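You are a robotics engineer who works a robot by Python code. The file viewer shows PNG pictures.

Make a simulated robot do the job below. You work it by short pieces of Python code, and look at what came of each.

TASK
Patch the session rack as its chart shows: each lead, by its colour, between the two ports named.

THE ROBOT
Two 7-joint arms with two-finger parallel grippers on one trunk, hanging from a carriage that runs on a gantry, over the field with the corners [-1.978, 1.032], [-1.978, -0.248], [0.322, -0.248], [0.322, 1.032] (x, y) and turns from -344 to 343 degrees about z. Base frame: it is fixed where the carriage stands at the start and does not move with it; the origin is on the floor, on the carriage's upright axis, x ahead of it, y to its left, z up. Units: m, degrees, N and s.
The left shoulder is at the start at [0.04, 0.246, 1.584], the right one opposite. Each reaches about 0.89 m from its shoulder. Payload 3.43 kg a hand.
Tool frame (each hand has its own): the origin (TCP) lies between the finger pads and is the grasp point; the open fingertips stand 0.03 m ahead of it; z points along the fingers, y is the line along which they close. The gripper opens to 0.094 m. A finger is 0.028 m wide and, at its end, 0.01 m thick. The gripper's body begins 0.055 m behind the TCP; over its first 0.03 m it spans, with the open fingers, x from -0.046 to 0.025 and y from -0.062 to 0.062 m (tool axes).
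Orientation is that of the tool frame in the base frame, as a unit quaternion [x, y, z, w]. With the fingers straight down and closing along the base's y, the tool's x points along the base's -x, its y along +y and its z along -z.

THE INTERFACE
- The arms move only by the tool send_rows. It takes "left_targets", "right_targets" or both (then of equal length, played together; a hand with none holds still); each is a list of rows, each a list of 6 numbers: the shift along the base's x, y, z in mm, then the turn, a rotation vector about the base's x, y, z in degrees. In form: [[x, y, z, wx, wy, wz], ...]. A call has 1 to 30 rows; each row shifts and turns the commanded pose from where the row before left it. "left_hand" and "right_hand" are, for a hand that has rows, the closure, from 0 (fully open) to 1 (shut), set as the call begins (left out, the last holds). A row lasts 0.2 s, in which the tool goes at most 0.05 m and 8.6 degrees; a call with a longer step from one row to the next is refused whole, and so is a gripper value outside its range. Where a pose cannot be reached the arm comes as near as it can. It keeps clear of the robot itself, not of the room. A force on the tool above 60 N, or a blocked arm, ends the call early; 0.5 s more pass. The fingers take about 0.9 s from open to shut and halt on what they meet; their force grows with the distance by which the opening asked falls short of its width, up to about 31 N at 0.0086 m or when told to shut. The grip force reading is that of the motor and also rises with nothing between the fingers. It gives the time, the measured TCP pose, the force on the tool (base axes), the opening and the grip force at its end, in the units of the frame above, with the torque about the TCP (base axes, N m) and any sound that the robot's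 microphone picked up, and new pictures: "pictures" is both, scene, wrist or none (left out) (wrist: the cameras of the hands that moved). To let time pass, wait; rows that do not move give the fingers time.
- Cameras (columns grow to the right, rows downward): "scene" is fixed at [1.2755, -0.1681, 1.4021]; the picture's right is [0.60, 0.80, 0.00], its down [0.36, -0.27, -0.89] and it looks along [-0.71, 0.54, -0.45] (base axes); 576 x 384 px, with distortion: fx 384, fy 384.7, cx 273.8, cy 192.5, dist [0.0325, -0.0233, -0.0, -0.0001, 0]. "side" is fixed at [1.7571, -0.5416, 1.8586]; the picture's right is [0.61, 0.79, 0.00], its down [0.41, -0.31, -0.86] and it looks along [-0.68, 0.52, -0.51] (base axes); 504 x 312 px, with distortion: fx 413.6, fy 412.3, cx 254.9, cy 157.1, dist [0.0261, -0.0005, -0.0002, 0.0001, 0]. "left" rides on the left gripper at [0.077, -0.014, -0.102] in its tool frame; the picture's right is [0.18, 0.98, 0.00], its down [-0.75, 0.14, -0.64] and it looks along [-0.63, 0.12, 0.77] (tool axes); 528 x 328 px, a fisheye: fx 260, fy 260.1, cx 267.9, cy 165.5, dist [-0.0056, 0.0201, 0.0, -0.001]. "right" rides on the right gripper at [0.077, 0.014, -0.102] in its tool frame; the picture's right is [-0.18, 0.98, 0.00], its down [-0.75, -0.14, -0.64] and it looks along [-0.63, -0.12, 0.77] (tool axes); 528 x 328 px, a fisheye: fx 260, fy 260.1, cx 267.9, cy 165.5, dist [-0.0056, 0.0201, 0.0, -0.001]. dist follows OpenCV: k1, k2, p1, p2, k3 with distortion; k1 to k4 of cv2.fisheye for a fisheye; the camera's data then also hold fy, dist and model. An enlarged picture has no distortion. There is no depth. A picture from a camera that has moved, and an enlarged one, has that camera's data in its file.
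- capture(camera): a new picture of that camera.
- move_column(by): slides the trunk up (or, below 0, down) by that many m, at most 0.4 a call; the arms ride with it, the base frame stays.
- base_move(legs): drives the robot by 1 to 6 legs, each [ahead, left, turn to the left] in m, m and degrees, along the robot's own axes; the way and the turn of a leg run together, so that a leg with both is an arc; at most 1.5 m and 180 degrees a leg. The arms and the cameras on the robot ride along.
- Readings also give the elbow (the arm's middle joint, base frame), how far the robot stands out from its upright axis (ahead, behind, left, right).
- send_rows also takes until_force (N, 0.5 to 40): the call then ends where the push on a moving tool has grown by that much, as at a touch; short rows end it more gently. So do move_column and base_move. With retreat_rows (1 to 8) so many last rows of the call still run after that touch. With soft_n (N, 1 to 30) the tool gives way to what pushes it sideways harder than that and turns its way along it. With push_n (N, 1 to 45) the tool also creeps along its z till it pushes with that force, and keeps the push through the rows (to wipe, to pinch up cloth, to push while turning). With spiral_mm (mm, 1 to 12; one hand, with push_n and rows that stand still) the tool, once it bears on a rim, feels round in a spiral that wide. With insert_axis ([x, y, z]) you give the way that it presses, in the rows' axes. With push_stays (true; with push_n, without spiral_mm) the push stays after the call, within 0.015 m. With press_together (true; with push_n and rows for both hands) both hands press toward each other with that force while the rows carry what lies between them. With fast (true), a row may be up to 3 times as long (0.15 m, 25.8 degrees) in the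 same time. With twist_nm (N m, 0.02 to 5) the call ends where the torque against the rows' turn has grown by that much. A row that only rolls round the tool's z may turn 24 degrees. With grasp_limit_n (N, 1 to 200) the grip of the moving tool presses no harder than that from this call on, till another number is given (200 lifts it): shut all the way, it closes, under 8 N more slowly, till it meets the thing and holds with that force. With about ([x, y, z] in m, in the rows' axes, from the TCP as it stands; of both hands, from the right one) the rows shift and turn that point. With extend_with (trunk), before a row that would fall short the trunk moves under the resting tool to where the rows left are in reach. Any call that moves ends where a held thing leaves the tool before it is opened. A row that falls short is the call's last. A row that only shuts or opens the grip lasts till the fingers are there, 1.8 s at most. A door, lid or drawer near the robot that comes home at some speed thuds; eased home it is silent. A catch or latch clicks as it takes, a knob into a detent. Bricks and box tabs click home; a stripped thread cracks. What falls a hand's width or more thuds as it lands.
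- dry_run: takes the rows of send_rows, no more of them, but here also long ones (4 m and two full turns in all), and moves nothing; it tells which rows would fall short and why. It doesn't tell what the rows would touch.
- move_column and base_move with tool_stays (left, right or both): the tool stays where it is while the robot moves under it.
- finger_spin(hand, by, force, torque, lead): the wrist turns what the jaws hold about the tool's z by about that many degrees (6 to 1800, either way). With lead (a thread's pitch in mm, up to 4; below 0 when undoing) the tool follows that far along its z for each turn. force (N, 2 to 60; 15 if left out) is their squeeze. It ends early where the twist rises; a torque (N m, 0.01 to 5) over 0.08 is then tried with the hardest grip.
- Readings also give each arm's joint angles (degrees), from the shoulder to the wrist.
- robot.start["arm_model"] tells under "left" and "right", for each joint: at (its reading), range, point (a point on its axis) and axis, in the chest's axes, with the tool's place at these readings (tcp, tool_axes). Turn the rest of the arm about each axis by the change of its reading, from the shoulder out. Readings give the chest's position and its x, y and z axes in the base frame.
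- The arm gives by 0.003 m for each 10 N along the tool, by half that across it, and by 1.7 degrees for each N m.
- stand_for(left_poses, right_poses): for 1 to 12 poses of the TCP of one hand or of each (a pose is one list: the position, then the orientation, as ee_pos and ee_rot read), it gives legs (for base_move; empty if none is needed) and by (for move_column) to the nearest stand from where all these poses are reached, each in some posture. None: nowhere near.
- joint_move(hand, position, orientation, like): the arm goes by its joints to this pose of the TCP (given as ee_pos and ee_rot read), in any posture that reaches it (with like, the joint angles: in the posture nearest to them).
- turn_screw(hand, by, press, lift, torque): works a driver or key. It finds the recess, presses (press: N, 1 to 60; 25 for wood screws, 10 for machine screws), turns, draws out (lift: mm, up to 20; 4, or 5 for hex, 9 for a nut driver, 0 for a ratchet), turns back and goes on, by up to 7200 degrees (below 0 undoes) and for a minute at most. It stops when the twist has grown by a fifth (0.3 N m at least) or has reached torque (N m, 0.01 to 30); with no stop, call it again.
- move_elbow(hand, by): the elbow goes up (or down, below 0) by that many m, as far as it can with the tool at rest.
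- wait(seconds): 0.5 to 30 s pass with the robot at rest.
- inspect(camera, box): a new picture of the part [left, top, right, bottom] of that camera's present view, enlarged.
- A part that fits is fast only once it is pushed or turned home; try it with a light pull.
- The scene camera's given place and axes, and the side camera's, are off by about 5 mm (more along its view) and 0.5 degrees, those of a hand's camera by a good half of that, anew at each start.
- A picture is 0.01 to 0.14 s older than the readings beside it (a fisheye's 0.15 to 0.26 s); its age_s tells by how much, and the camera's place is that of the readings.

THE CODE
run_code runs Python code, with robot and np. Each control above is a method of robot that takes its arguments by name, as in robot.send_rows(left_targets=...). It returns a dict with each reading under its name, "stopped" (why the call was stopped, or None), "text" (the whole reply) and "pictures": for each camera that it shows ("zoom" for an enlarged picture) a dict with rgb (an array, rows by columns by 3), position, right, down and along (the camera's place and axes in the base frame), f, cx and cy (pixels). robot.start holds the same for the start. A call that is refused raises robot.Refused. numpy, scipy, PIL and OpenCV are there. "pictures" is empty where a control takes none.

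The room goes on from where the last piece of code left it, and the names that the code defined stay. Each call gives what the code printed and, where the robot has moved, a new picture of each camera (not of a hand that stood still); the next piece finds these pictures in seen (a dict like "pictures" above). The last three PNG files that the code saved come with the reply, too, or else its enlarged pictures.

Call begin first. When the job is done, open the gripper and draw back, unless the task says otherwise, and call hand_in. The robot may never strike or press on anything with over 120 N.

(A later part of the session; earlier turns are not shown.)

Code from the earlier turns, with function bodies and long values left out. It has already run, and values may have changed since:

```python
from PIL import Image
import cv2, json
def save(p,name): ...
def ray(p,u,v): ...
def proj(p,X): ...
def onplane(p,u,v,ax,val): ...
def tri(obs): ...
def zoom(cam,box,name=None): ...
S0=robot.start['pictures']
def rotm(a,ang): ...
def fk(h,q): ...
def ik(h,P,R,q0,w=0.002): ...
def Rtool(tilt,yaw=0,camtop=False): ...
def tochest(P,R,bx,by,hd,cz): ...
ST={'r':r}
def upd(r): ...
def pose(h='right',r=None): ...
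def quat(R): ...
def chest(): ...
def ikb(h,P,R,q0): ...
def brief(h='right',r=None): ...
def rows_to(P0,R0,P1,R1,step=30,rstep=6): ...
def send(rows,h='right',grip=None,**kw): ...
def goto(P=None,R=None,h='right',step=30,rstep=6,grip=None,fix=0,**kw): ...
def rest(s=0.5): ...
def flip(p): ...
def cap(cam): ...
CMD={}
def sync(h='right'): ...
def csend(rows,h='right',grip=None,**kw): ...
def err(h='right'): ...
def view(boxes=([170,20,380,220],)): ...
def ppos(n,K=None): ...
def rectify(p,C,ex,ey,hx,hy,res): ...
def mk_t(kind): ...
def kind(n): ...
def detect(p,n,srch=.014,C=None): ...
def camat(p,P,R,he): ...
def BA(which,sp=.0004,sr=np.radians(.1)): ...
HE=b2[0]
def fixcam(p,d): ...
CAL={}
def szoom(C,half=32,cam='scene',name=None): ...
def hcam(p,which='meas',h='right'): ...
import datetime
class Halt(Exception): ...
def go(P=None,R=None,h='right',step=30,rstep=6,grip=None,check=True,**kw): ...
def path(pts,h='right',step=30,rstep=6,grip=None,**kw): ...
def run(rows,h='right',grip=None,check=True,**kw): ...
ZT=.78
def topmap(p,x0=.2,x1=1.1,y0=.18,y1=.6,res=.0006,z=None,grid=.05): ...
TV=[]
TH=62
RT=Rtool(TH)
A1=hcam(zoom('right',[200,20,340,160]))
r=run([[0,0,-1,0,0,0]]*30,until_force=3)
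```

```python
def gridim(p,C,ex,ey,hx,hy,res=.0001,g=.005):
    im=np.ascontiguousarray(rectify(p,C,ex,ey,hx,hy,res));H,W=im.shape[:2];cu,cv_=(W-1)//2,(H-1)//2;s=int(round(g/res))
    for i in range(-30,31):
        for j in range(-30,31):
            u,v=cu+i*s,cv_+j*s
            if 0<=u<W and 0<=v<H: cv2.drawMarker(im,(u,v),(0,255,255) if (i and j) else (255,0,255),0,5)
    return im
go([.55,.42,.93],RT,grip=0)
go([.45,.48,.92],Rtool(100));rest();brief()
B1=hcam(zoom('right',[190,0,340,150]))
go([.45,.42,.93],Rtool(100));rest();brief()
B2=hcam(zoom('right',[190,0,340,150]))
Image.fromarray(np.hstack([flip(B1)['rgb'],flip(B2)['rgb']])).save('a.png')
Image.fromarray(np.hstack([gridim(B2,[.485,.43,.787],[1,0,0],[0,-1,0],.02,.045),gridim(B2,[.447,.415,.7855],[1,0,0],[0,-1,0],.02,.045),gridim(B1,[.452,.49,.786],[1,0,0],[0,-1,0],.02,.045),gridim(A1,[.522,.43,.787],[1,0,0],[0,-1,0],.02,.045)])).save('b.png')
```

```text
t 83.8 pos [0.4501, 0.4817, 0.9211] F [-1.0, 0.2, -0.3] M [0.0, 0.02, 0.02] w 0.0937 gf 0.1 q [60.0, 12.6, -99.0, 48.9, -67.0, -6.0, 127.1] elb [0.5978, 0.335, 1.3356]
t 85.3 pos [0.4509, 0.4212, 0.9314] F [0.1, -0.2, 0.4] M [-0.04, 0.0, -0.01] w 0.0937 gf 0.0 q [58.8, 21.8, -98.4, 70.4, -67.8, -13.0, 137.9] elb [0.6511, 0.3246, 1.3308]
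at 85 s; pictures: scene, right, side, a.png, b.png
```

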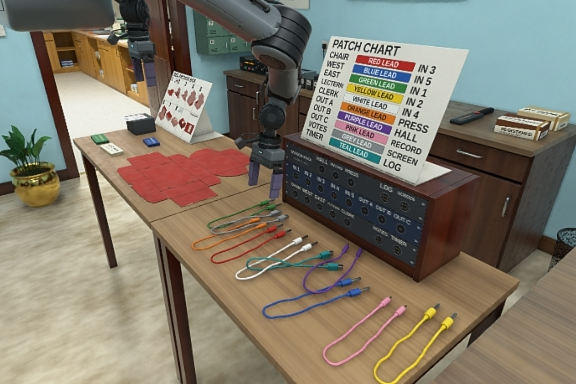

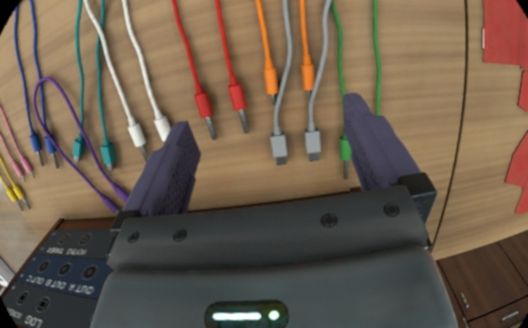

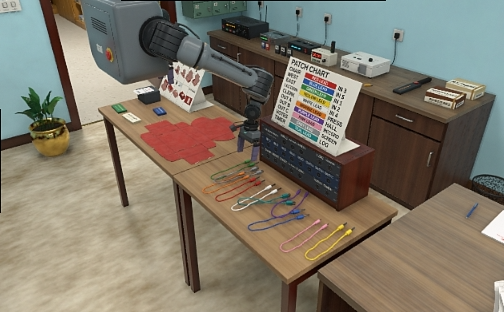

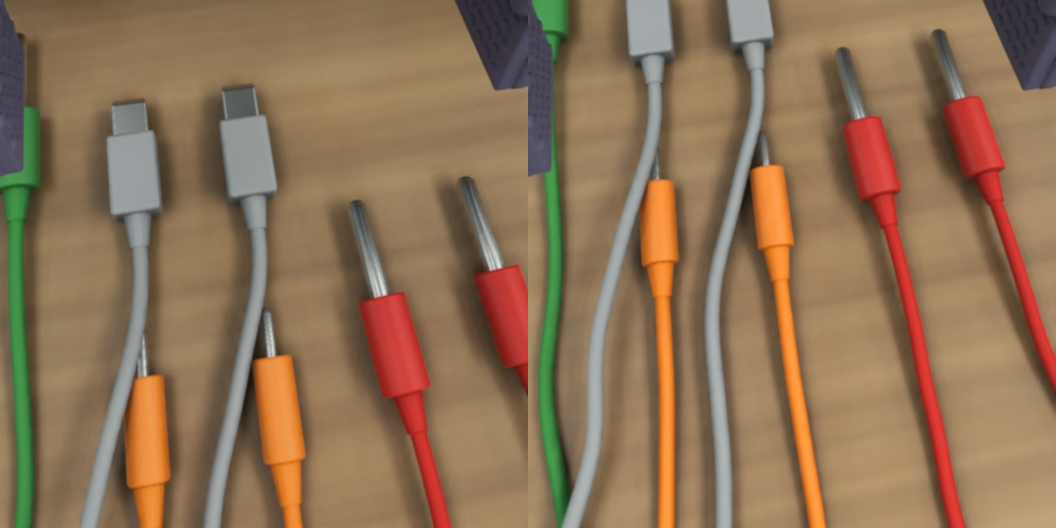

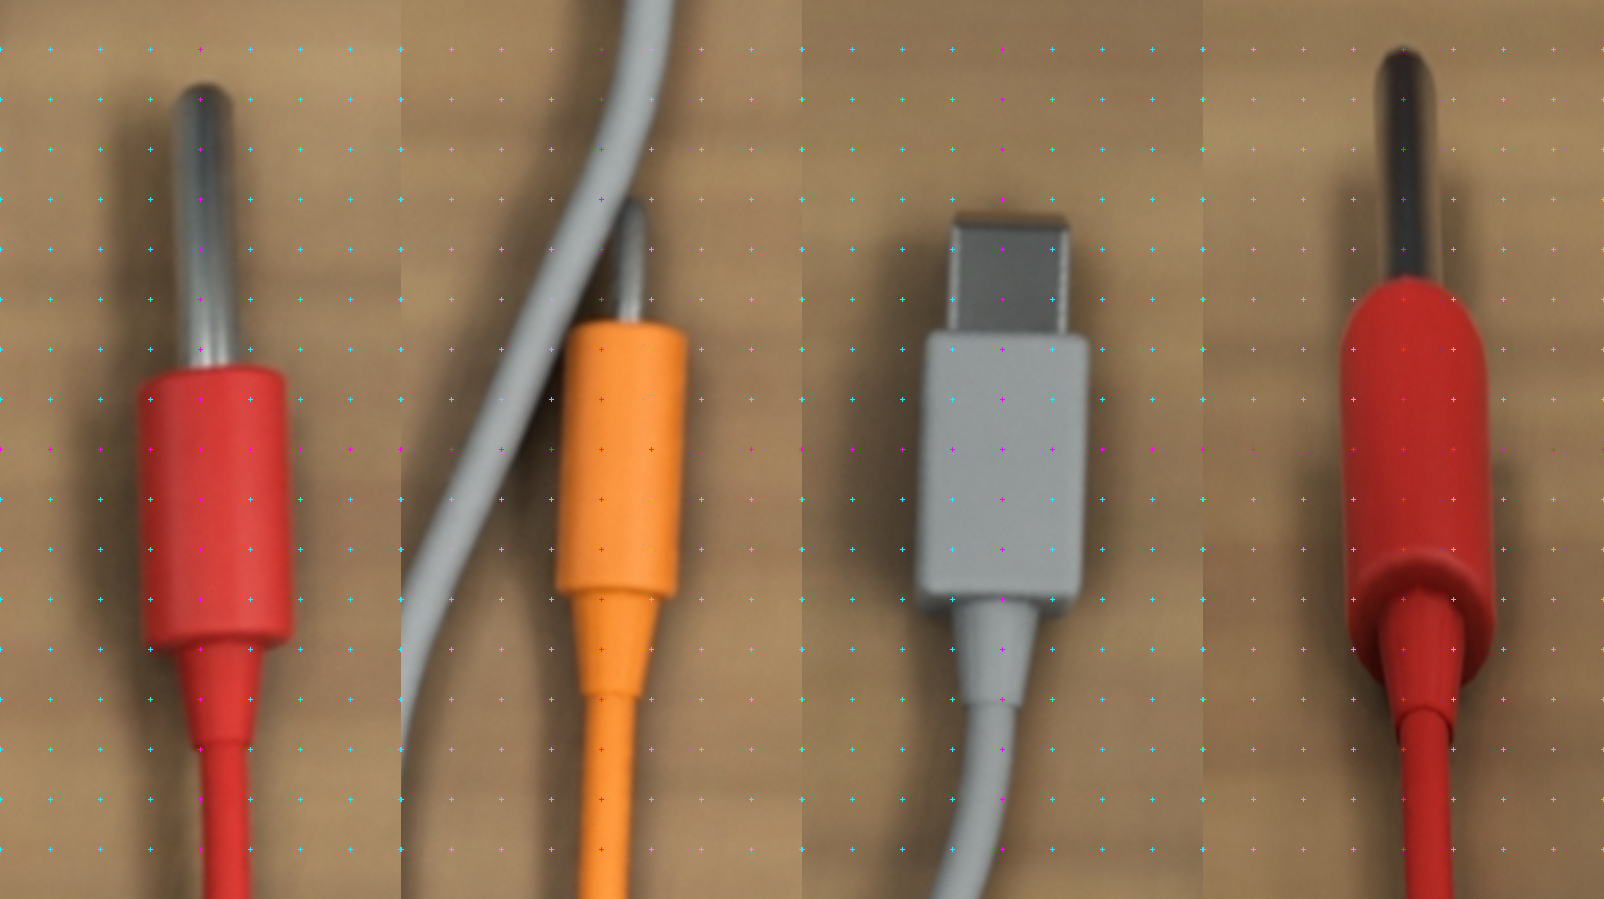

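```python
go([.55,.35,1.05],Rtool(75));go([.92,.33,1.10],Rtool(85));rest();brief()
def smap(x0=.2,x1=1.05,y0=.14,y1=.6,res=.0007,z=.784,cam='scene',nx=3):
    out=[];xs=np.linspace(x0,x1,nx+1)
    for a,b in zip(xs[:-1],xs[1:]):
        uv=proj(fixcam(S0[cam],CAL[cam]),[[a,y0,z],[a,y1,z],[b,y0,z],[b,y1,z]]);H,W=S0[cam]['rgb'].shape[:2]
        p=fixcam(zoom(cam,[max(0,uv[:,0].min()),max(0,uv[:,1].min()),min(W,uv[:,0].max()),min(H,uv[:,1].max())]),CAL[cam])
        out.append(topmap(p,a,b,y0,y1,res,z))
    return np.hstack(out)
Image.fromarray(smap(.1,1.09,.12,.84)).save('a.png')
```

```text
t 90.6 pos [0.919, 0.3312, 1.1016] F [1.3, 0.0, -1.1] M [0.02, 0.03, 0.0] w 0.0937 gf 0.1 q [62.7, 93.7, -90.3, 94.8, -57.3, -0.5, 91.5] elb [0.8961, 0.0562, 1.4985]
at 91 s; pictures: scene, right, side, a.png
```

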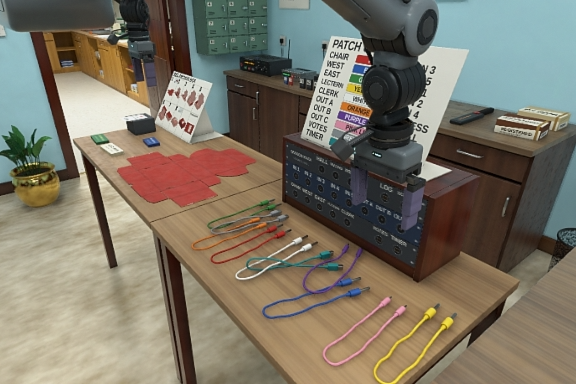

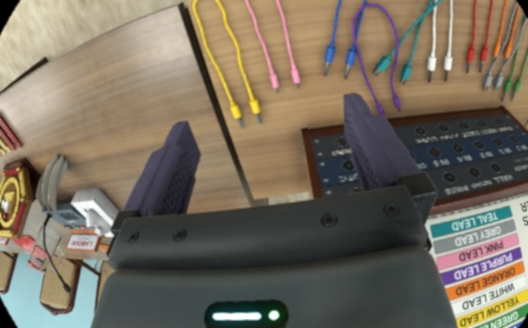

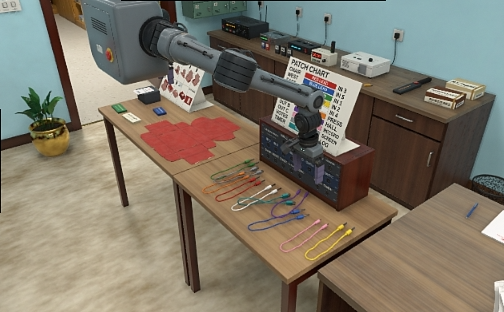

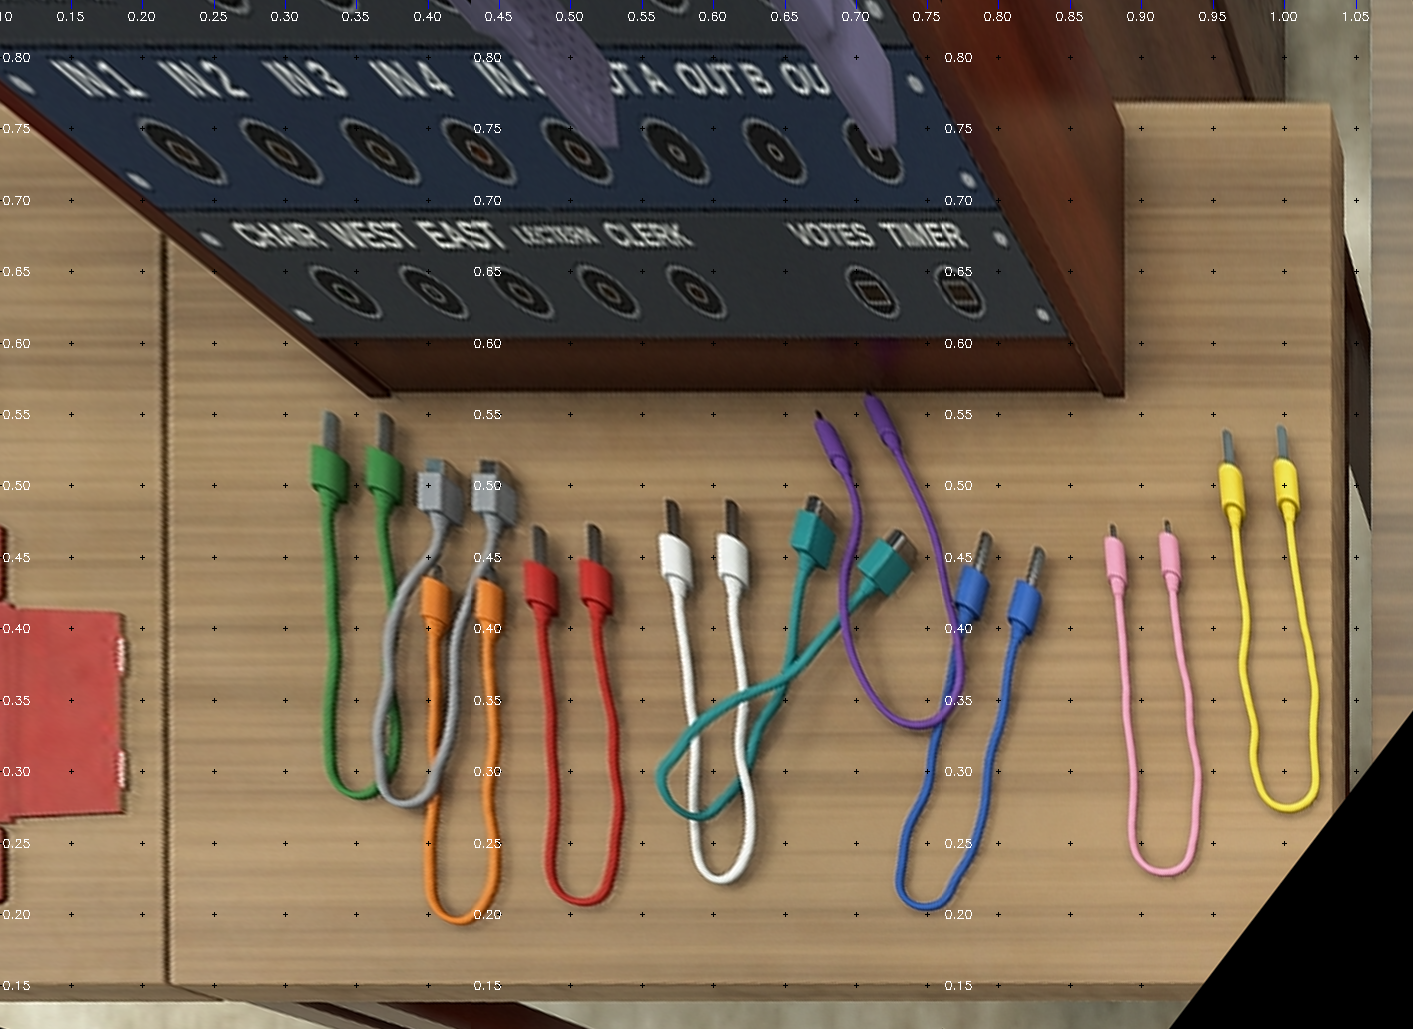

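```python
a=szoom([.62,.32,.783],32);b=szoom([.40,.35,.783],32);c=szoom([.76,.37,.783],32)
Image.fromarray(np.hstack([a['rgb'],b['rgb'],c['rgb']])).save('a.png')
r=upd(robot.move_column(by=-0.10));sync()
def clo(w): return float(np.clip(1-w/.094,0,1))
RA=Rtool(90,90)
go([.98,.28,.97],RA,grip=clo(.022));go([1.002,.274,.84],RA);rest();brief();print(err())
C1=hcam(zoom('right',[200,40,340,180]));Image.fromarray(np.hstack([gridim(C1,[1.002,.274,.7824],[1,0,0],[0,-1,0],.03,.03,.00012),])).save('b.png')
```

```text
t 98.1 pos [1.0007, 0.2737, 0.8399] F [-0.5, 0.2, 0.0] M [0.01, 0.0, -0.03] w 0.0221 gf 0.0 q [48.3, 76.0, -106.1, 61.3, -33.9, 14.7, -4.6] elb [0.8766, 0.124, 1.3246]
(array([-1.3, -0.3, -0.1]), array([ 0.1146, -0.1146,  0.    ]))
at 98 s; pictures: scene, right, left, side, a.png, b.png
```

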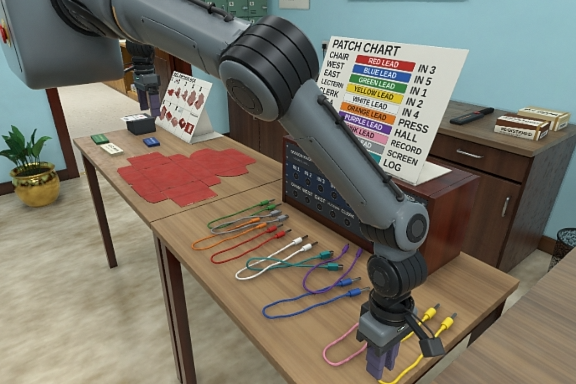

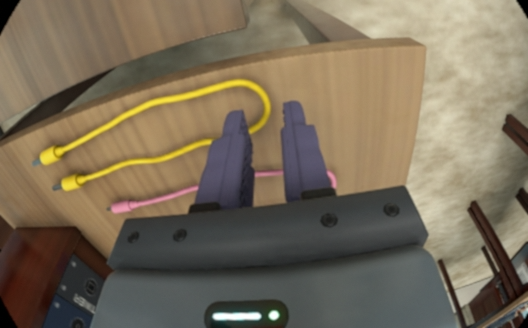

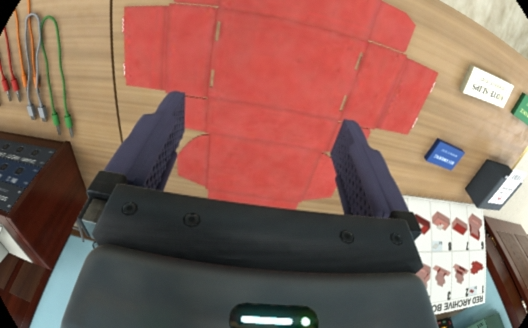

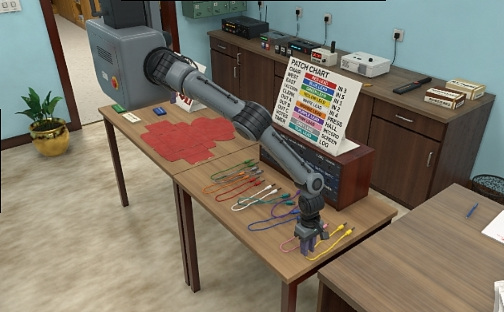

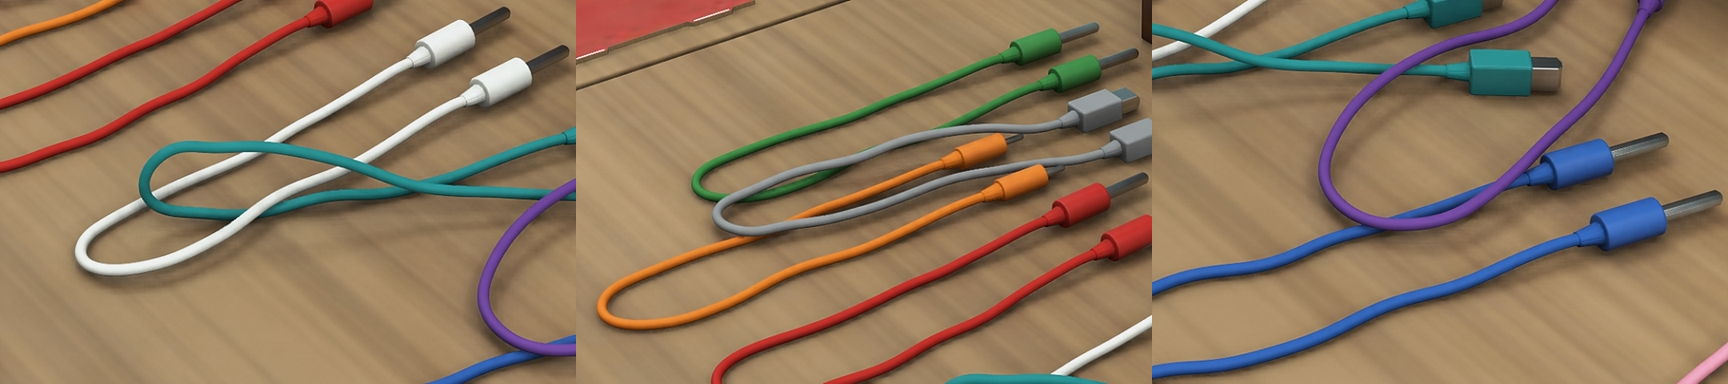

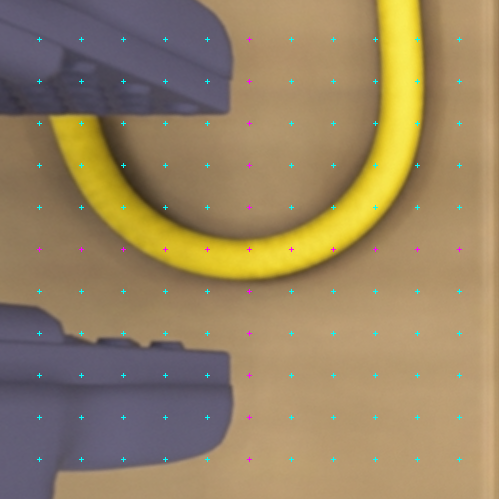

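```python
def touch_down(maxmm=25,f=3,up=.5):
    r=csend([[0,0,-1.5,0,0,0]]*int(maxmm/1.5),until_force=f)
    z=pose()[0][2];print('touch' if r['stopped'] else 'no touch',z)
    if up: csend([[0,0,up,0,0,0]])
    return r
def gripto(g,n=2,**kw):
    return csend([[0,0,0,0,0,0]]*n,grip=g,**kw)
_upd=upd
def upd(r):
    ST['r']=r
    if r.get('stopped'): print('STOPPED:',r['stopped'][:90])
    for k in r:
        if 'sound' in k or 'heard' in k: print('SOUND',k,r[k])
    return r
go([1.002,.271,.818],RA);touch_down(12)
gripto(1,6,grasp_limit_n=15);brief()
path([([1.0,.29,.86],RA),([.99,.36,.96],RA)],step=15);brief()
a=szoom([.99,.42,.87],70,cam='side',name='a.png')
```

```text
STOPPED: stopped in row 5 (right hand): the force on the tool changed by as much as was asked; the 
touch 0.8151
t 106.6 pos [1.0009, 0.2712, 0.8155] F [0.5, 0.4, 0.6] M [-0.01, -0.01, -0.03] w 0.0008 gf 0.0 q [44.7, 71.9, -106.3, 56.1, -30.5, 16.7, -3.4] elb [0.8689, 0.1343, 1.3015]
t 109.6 pos [0.991, 0.36, 0.9597] F [0.8, -0.3, 0.7] M [0.0, 0.01, -0.02] w 0.0008 gf 0.0 q [65.6, 79.4, -96.9, 65.7, -59.8, 8.0, -10.6] elb [0.8836, 0.1321, 1.3648]
at 110 s; pictures: scene, right, side, a.png
```

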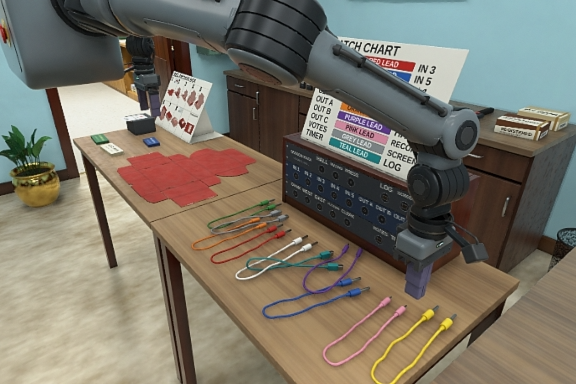

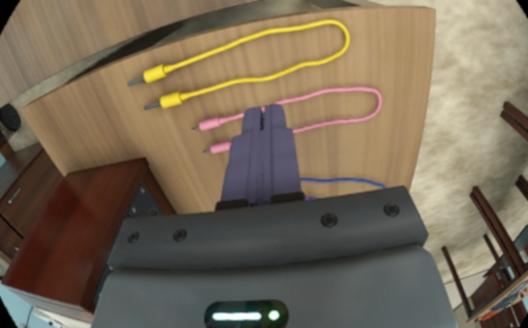

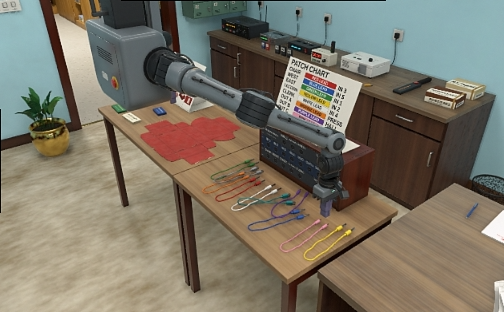

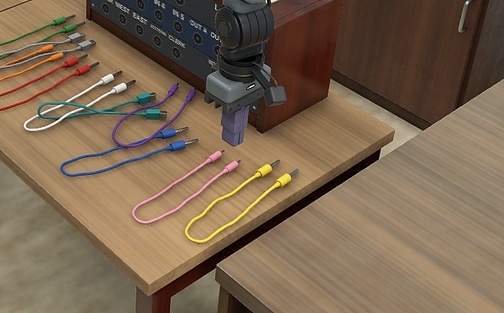

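```python
go([.99,.235,.87],RA,grip=clo(.022));go([.99,.235,.822],RA);touch_down(18);rest();brief()
a=szoom([.99,.245,.79],26,cam='side',name='a.png')
go([.99,.235,.84],RA);go([1.002,.274,.84],RA);rest()
C1=hcam(zoom('right',[200,40,340,180]));Image.fromarray(np.hstack([gridim(C1,[1.002,.274,.7824],[1,0,0],[0,-1,0],.03,.03,.00012),])).save('b.png')
```

```text
STOPPED: stopped in row 10 (right hand): the force on the tool changed by as much as was asked; the
touch 0.8094
t 116.3 pos [0.9898, 0.2362, 0.8099] F [0.1, 0.2, 0.6] M [0.04, -0.04, -0.01] w 0.0218 gf 0.0 q [44.3, 75.7, -110.6, 63.4, -24.9, 14.0, -0.4] elb [0.8797, 0.1185, 1.3201]
at 119 s; pictures: scene, right, side, a.png, b.png
```

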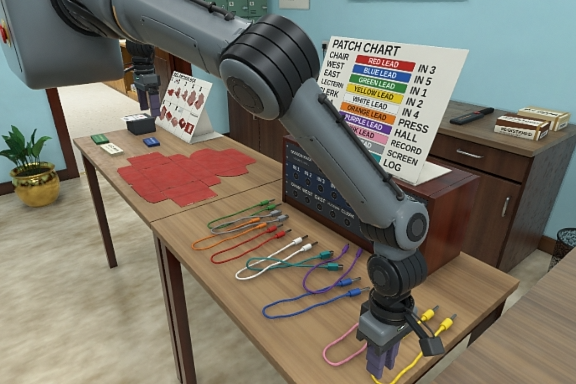

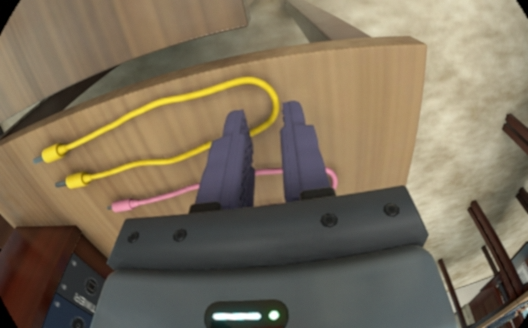

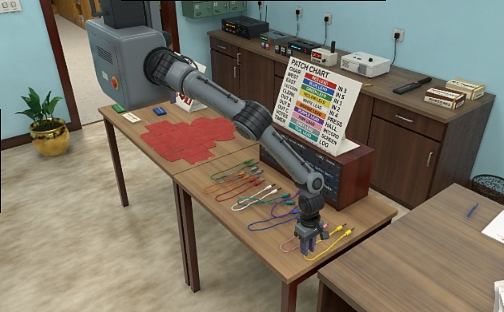

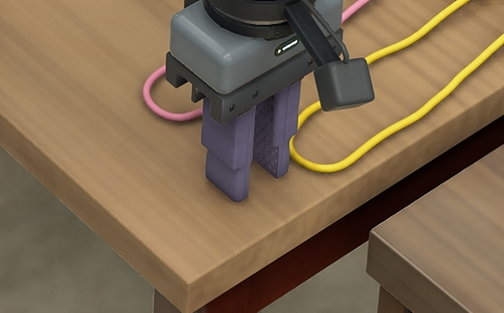

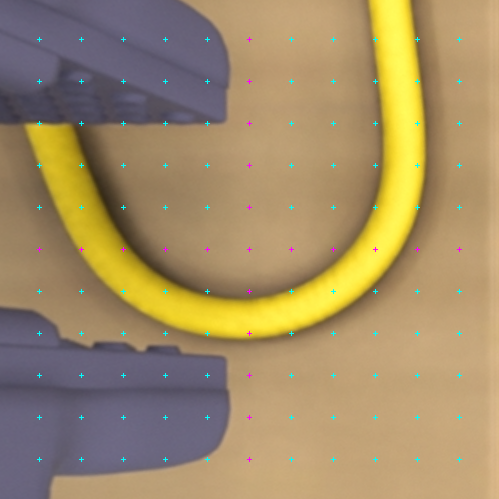

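```python
go([1.000,.269,.84],RA,grip=clo(.032));go([1.000,.269,.819],RA);touch_down(14)
if pose()[0][2]<.812:
    gripto(1,6,grasp_limit_n=15);brief()
    path([([1.0,.29,.86],RA),([.99,.36,.96],RA)],step=15);brief()
    a=szoom([.99,.42,.87],70,cam='side',name='a.png')
```

```text
STOPPED: stopped in row 8 (right hand): the force on the tool changed by as much as was asked; the 
touch 0.8098
t 125.2 pos [0.9994, 0.2684, 0.8112] F [-1.0, 0.0, 0.9] M [0.0, -0.03, -0.02] w 0.0045 gf 16.4 q [44.9, 71.7, -107.7, 56.2, -29.4, 17.0, -2.5] elb [0.8715, 0.1372, 1.3014]
t 128.3 pos [0.9909, 0.3603, 0.9604] F [0.8, 0.7, -0.2] M [0.03, 0.03, -0.02] w 0.0041 gf 16.4 q [66.8, 79.3, -98.3, 65.6, -59.8, 8.5, -10.5] elb [0.8861, 0.1335, 1.3632]
at 128 s; pictures: scene, right, side, a.png
```

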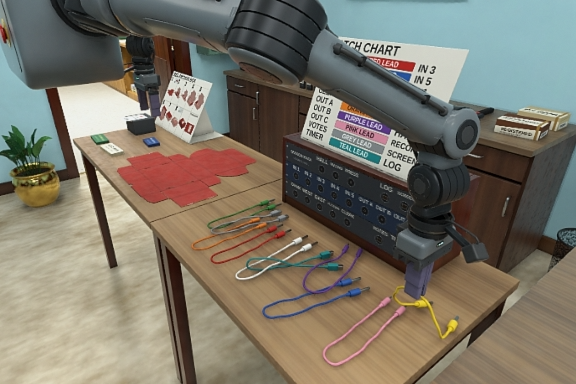

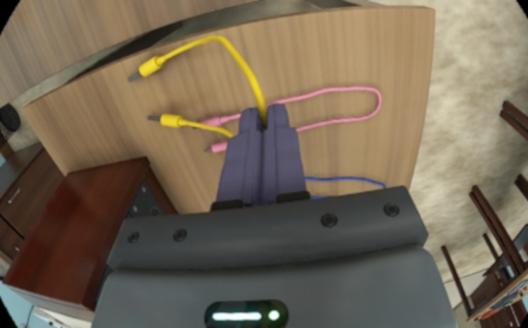

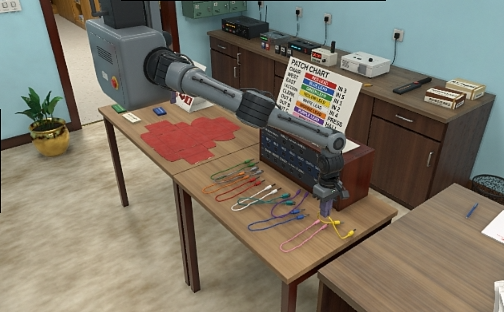

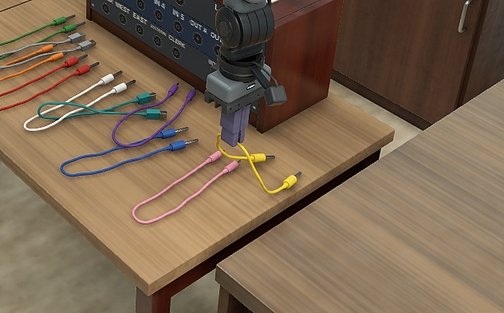

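```python
def column(by):
    r=upd(robot.move_column(by=by));sync();return r
go([.975,.42,1.0],RA,step=15);column(.12);brief()
a=szoom([.97,.42,.95],70,cam='side',name='a.png')
go([.60,.40,1.12],RA,step=20);brief()
b=szoom([.6,.40,.95],70,cam='side',name='b.png')
```

```text
t 132.0 pos [0.9757, 0.4208, 1.1206] F [-0.2, 0.3, -0.2] M [0.03, 0.02, 0.01] w 0.0041 gf 16.2 q [75.7, 72.6, -98.7, 59.1, -68.6, 7.6, -11.1] elb [0.8688, 0.1754, 1.4855]
t 136.6 pos [0.5978, 0.3988, 1.1216] F [0.7, 0.9, 0.1] M [-0.02, 0.02, -0.03] w 0.0041 gf 16.1 q [76.0, 57.7, -97.6, 113.2, -74.7, -14.4, 54.6] elb [0.8254, 0.2437, 1.4654]
at 137 s; pictures: scene, right, left, side, a.png, b.png
```

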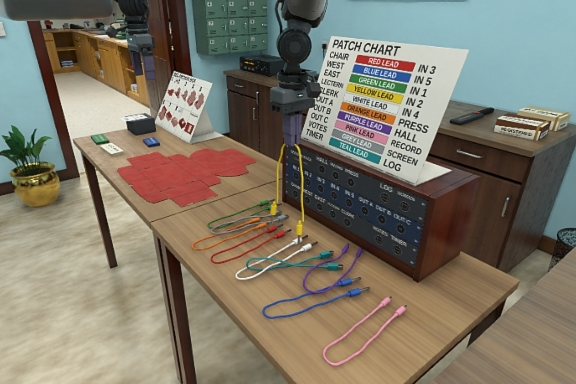

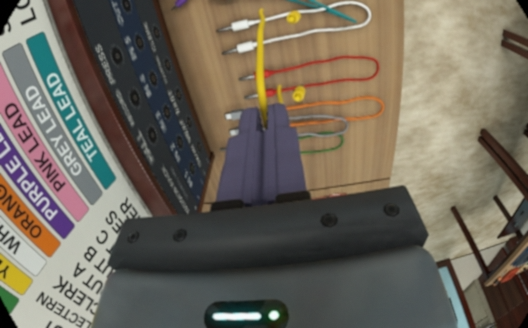

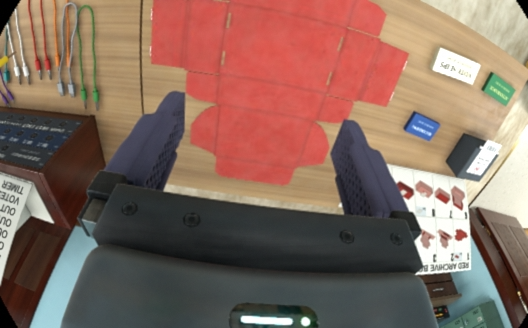

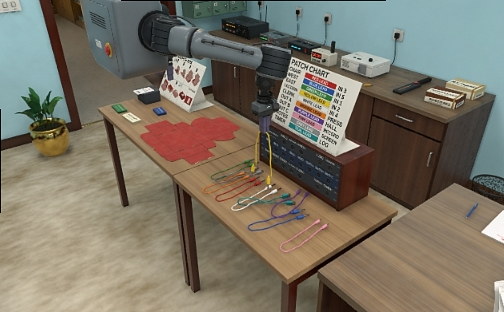

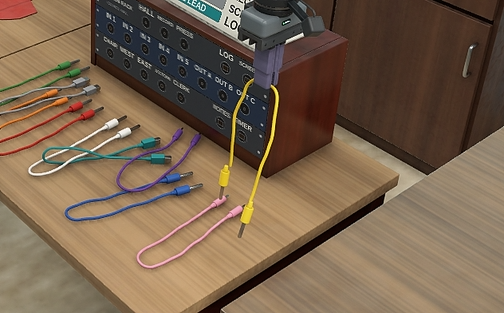

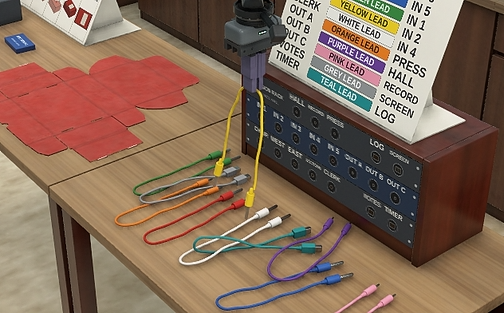

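```python
sc=fixcam(S0['scene'],CAL['scene'])
print('rack top',onplane(sc,283,137,1,.562),onplane(sc,431,198,1,.562))
bl=onplane(sc,300,138,2,1.003);print('chart bl',bl,'tl',onplane(sc,331,37,0,bl[0]))
def rx(a):return rotm([1,0,0],np.radians(a))
def ry(a):return rotm([0,1,0],np.radians(a))
def rz(a):return rotm([0,0,1],np.radians(a))
go([.275,.42,1.13],Rtool(90,70),step=20);brief()
r=upd(robot.move_column(by=-0.10,tool_stays='right'));sync();brief()
RF=rx(28)@Rtool(90,70)
print(robot.dry_run(right_targets=rows_to(*CMD['right'],[.27,.69,1.12],RF))['text'])
```

```text
rack top [0.3614 0.562  1.0129] [0.8786 0.562  1.0116]
chart bl [0.3797 0.6169 1.003 ] tl [0.3797 0.7285 1.2949]
t 143.4 pos [0.2739, 0.4185, 1.1296] F [0.0, -0.5, -1.0] M [0.05, 0.0, -0.02] w 0.0041 gf 16.0 q [84.4, 2.8, -106.6, 88.0, -73.2, -5.0, 106.1] elb [0.5404, 0.382, 1.4815]
t 145.6 pos [0.2745, 0.4206, 1.1309] F [0.3, -0.5, -0.7] M [-0.01, 0.03, 0.03] w 0.0041 gf 15.8 q [93.7, 4.9, -99.5, 95.1, -80.7, 2.8, 110.8] elb [0.5526, 0.384, 1.4426]
every row is in reach
at 146 s; pictures: scene, right, left, side
```

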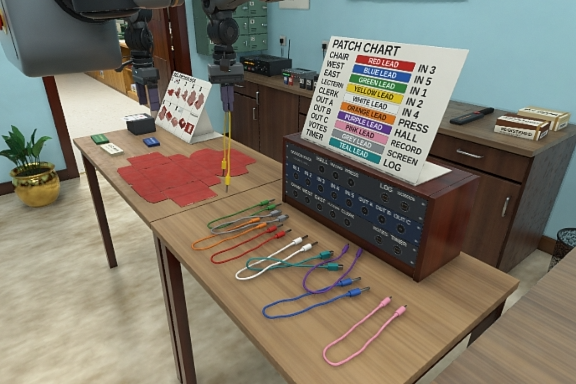

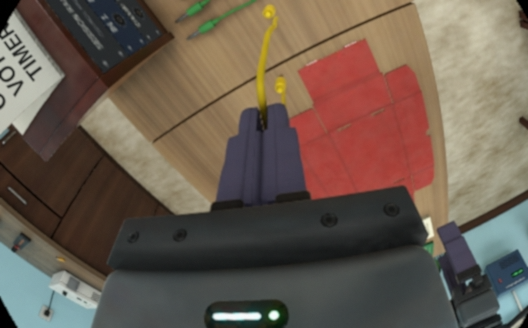

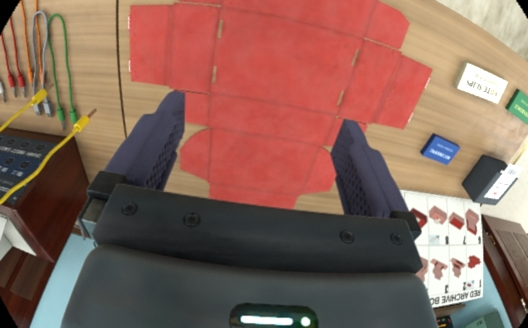

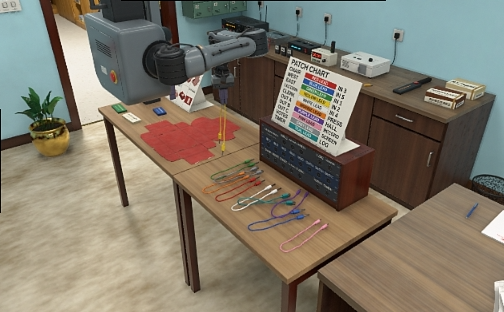

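```python
go([.27,.69,1.125],RF,step=15);rest(1);brief()
RV=Rtool(90,75)
path([([.27,.69,1.085],RF),([.27,.62,1.03],rx(22)@RV),([.27,.54,.93],rx(14)@RV),([.27,.47,.845],rx(5)@RV),([.27,.455,.816],RV)],step=12);brief()
gripto(clo(.016),4);go([.27,.455,.87],RV);go([.30,.40,.95],RV);brief()
a=szoom([.27,.55,.79],50,cam='side',name='a.png')
```

```text
t 153.6 pos [0.2698, 0.6898, 1.1242] F [0.2, 0.0, -0.6] M [-0.05, -0.01, 0.02] w 0.0041 gf 16.2 q [94.7, -10.7, -119.8, 45.6, -56.9, -0.2, 82.9] elb [0.4663, 0.3739, 1.437]
t 162.0 pos [0.268, 0.4551, 0.816] F [0.1, -0.5, 0.1] M [-0.03, 0.01, 0.0] w 0.0043 gf 15.9 q [59.9, -12.9, -118.7, 37.8, -54.6, -2.8, 72.9] elb [0.4516, 0.3169, 1.2512]
t 165.6 pos [0.2977, 0.3993, 0.9495] F [-0.7, -0.3, -0.2] M [0.01, 0.01, -0.03] w 0.0167 gf 0.1 q [73.0, 6.3, -107.2, 85.5, -69.8, -15.5, 94.5] elb [0.5599, 0.3676, 1.3164]
at 166 s; pictures: scene, right, side, a.png
```

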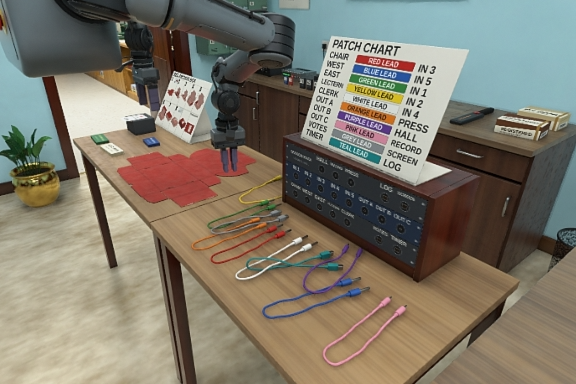

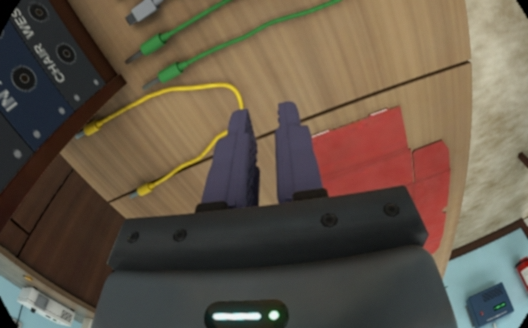

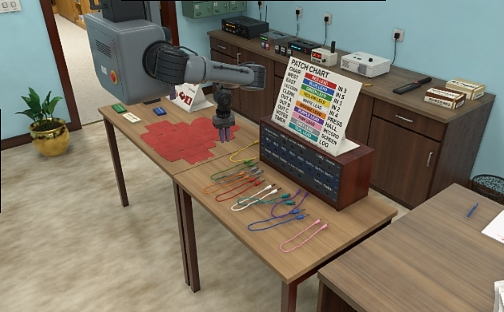

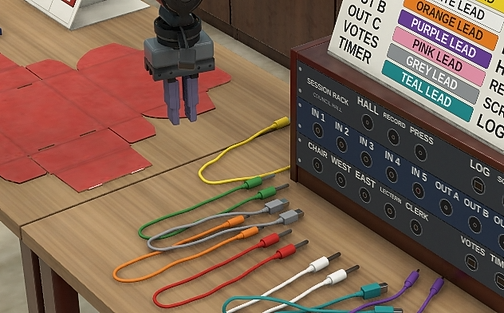

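```python
def hzoom(C,half=60):
    P,R=pose();full=camat(S0['right'],P,R,HE);uv=proj(full,C)
    u=np.clip(uv[0],half,528-half);v=np.clip(uv[1],half,328-half)
    return hcam(zoom('right',[u-half,v-half,u+half,v+half]))
def footprint(p,C,R,w,hx=.035,res=.00014):
    im=gridim(p,C,[1,0,0],[0,-1,0],hx,hx,res,g=.01);c=(im.shape[0]-1)/2
    ey=R[:,1].copy();ey[2]=0;ey/=np.linalg.norm(ey);ex=np.cross(ey,[0,0,-1.])
    for s in(1,-1):
        pts=[a*ex+s*b*ey for a,b in[(-.013,w/2),(.013,w/2),(.013,w/2+.01),(-.013,w/2+.01)]]
        cv2.polylines(im,[np.array([[c+q[0]/res,c-q[1]/res] for q in pts]).round().astype(np.int32)],True,(255,255,255),1)
    return im
def hover_cable(x,y,yaw,w=.018,z=.783):
    R=Rtool(90,yaw);go([x,y,.86],R,grip=clo(.05));rest();p=hzoom([x,y,z],50);ST['hp']=p
    Image.fromarray(footprint(p,[x,y,z],R,w)).save('a.png');brief()
go([.55,.34,.95],Rtool(90,60));hover_cable(.727,.337,60,z=.785)
```

```text
t 170.2 pos [0.7255, 0.3362, 0.8601] F [-0.6, 0.1, -0.3] M [-0.01, -0.03, 0.01] w 0.0505 gf 0.0 q [66.1, 64.6, -118.6, 96.3, -40.9, -14.9, 58.1] elb [0.8502, 0.1961, 1.3398]
at 170 s; pictures: scene, right, side, a.png
```

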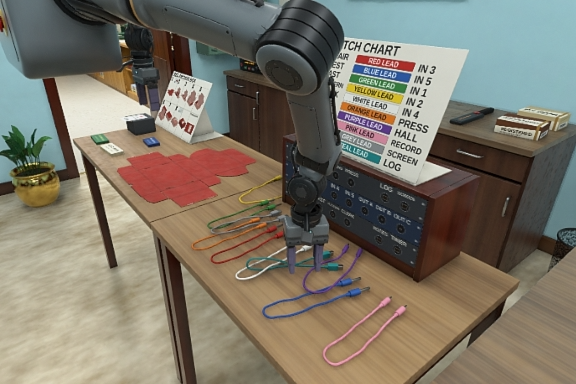

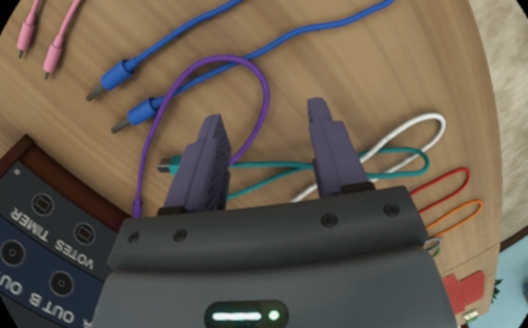

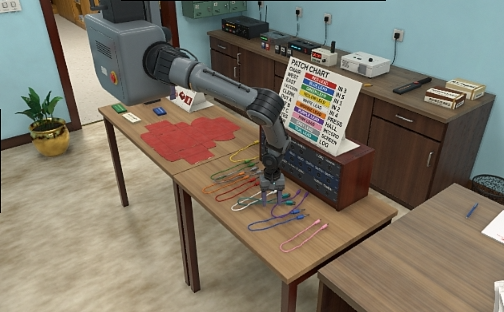

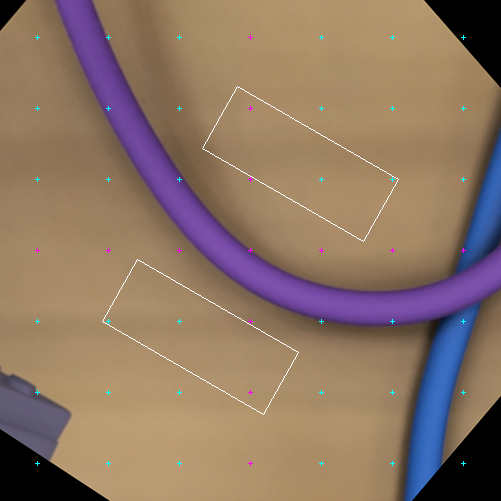

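```python
def grab_cable(x,y,yaw,w=.02):
    R=Rtool(90,yaw);go([x,y,.85],R,grip=clo(w));go([x,y,.819],R,step=15);touch_down(14)
    if pose()[0][2]>.8125: raise Halt('touch too high')
    gripto(1,6,grasp_limit_n=15);brief()
    if ST['r']['right_gripper_width']<.003: raise Halt('empty')
    return R
R=grab_cable(.731,.334,65)
path([([.73,.34,.87],R),([.725,.39,.98],R)],step=12);column(.12);go([.73,.41,1.13],R,step=12);brief()
a=szoom([.73,.41,.92],60,cam='side',name='a.png')
```

```text
STOPPED: stopped in row 8 (right hand): the force on the tool changed by as much as was asked; the 
touch 0.8105
t 177.2 pos [0.7291, 0.3319, 0.8098] F [-0.7, 0.6, -0.5] M [-0.04, -0.01, -0.03] w 0.0041 gf 16.3 q [60.6, 58.9, -120.5, 87.3, -33.6, -12.5, 51.7] elb [0.8325, 0.215, 1.3133]
t 184.4 pos [0.7291, 0.41, 1.1301] F [0.5, 0.1, -0.3] M [-0.04, -0.02, 0.01] w 0.0041 gf 15.7 q [84.7, 69.8, -111.0, 103.2, -64.9, -7.5, 57.4] elb [0.8667, 0.1884, 1.5193]
at 185 s; pictures: scene, right, left, side, a.png
```

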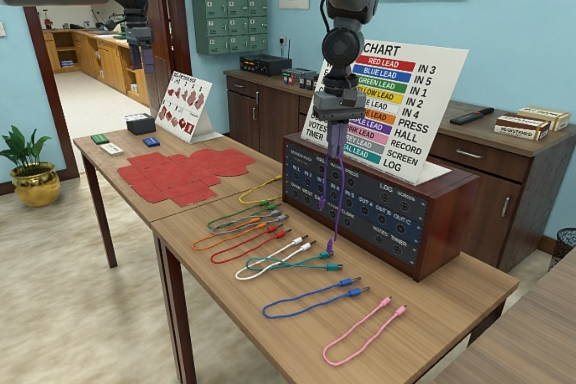

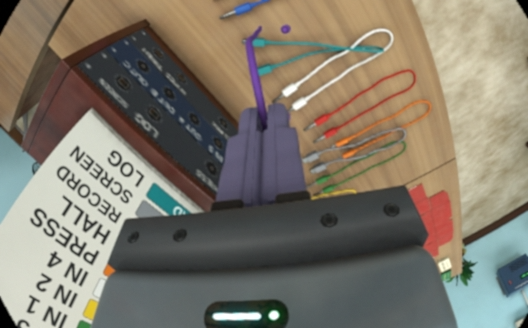

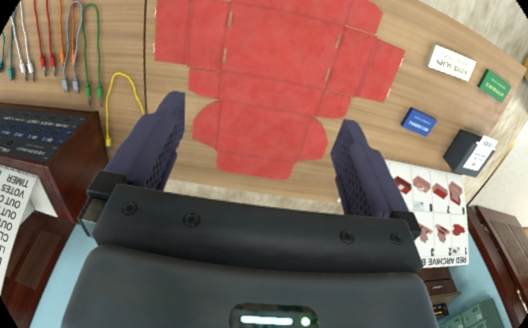

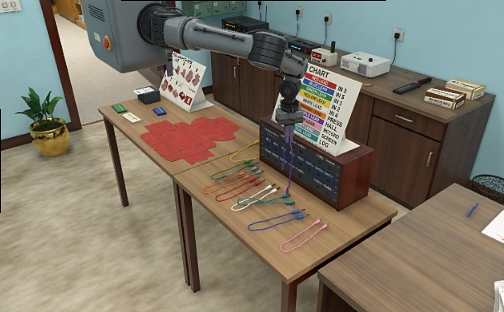

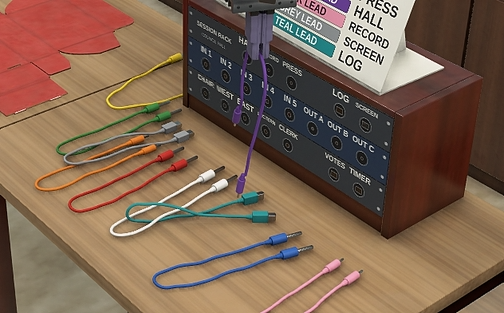

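```python
go([.90,.45,1.14],Rtool(90,55),step=15)
upd(robot.move_column(by=-0.12,tool_stays='right'));sync()
go([.975,.52,1.13],rx(10)@Rtool(90,55),step=12);rest(1.5);brief()
a=szoom([.975,.52,.87],50,cam='side');b=szoom([.975,.52,.87],60);save(a,'a.png');save(b,'b.png')
```

```text
t 196.8 pos [0.9768, 0.5183, 1.1293] F [0.0, 0.1, 0.3] M [0.0, 0.01, 0.03] w 0.0041 gf 16.1 q [94.9, 65.7, -108.9, 50.6, -69.7, 12.9, 23.3] elb [0.8494, 0.2129, 1.4342]
at 197 s; pictures: scene, right, left, side, a.png, b.png
```

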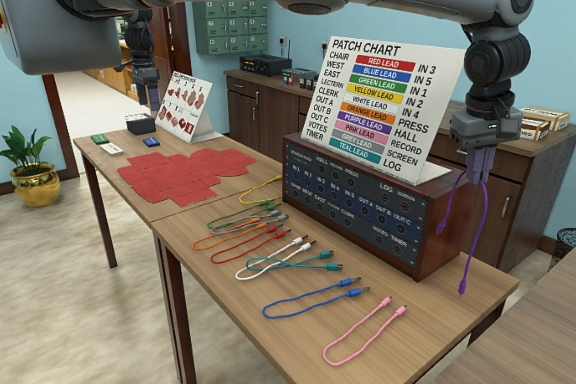

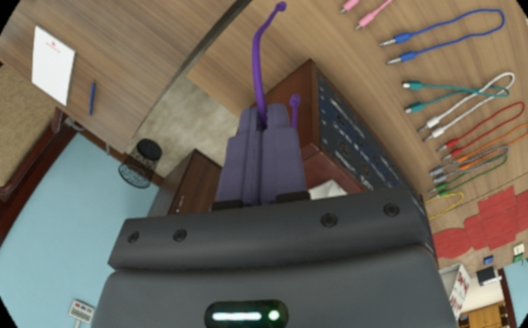

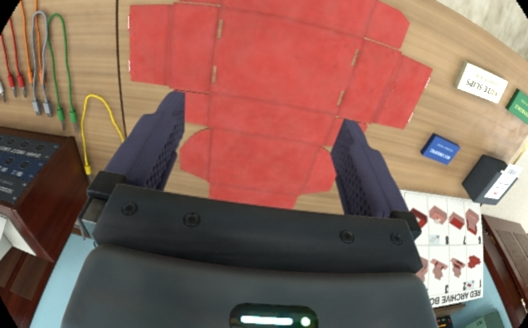

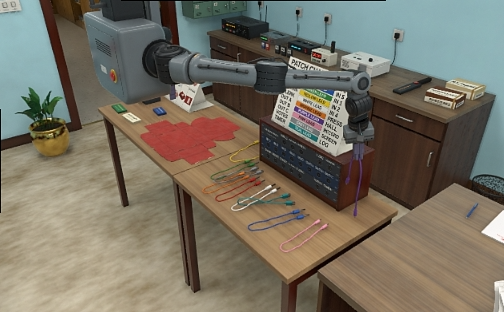

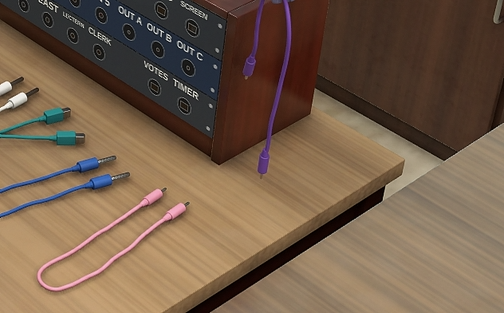

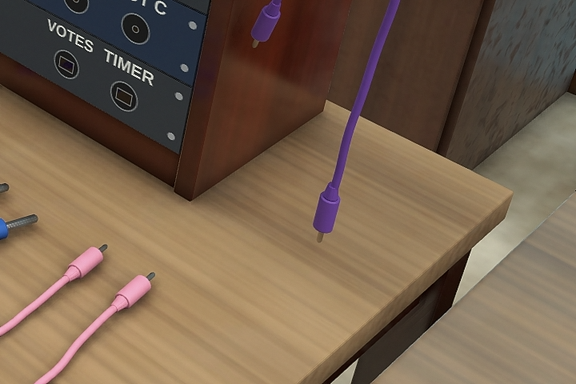

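```python
RV=Rtool(90,48)
path([([.978,.535,1.095],rx(10)@RV),([.978,.475,1.035],rx(10)@RV),([.98,.39,.93],rx(8)@RV),([.982,.315,.845],rx(3)@Rtool(90,60)),([.982,.295,.816],Rtool(90,70))],step=12);brief()
gripto(clo(.016),4);go([.982,.295,.87]);go([.85,.25,.92],Rtool(90,80))
hover_cable(.750,.205,85)
Image.fromarray(smap(.7,1.05,.15,.62,nx=1,cam='side')).save('b.png')
```

```text
t 208.3 pos [0.9834, 0.2944, 0.8139] F [-0.8, 0.5, 0.9] M [0.04, -0.01, -0.01] w 0.0041 gf 16.6 q [49.8, 66.4, -116.7, 53.2, -26.0, 18.2, 23.4] elb [0.8546, 0.1649, 1.3096]
t 213.8 pos [0.7515, 0.204, 0.8603] F [-0.1, 0.9, 0.5] M [0.03, -0.01, 0.02] w 0.0503 gf 0.0 q [56.8, 80.3, -121.8, 109.6, -27.3, -22.6, 22.8] elb [0.8863, 0.1062, 1.3656]
at 214 s; pictures: scene, right, side, a.png, b.png
```

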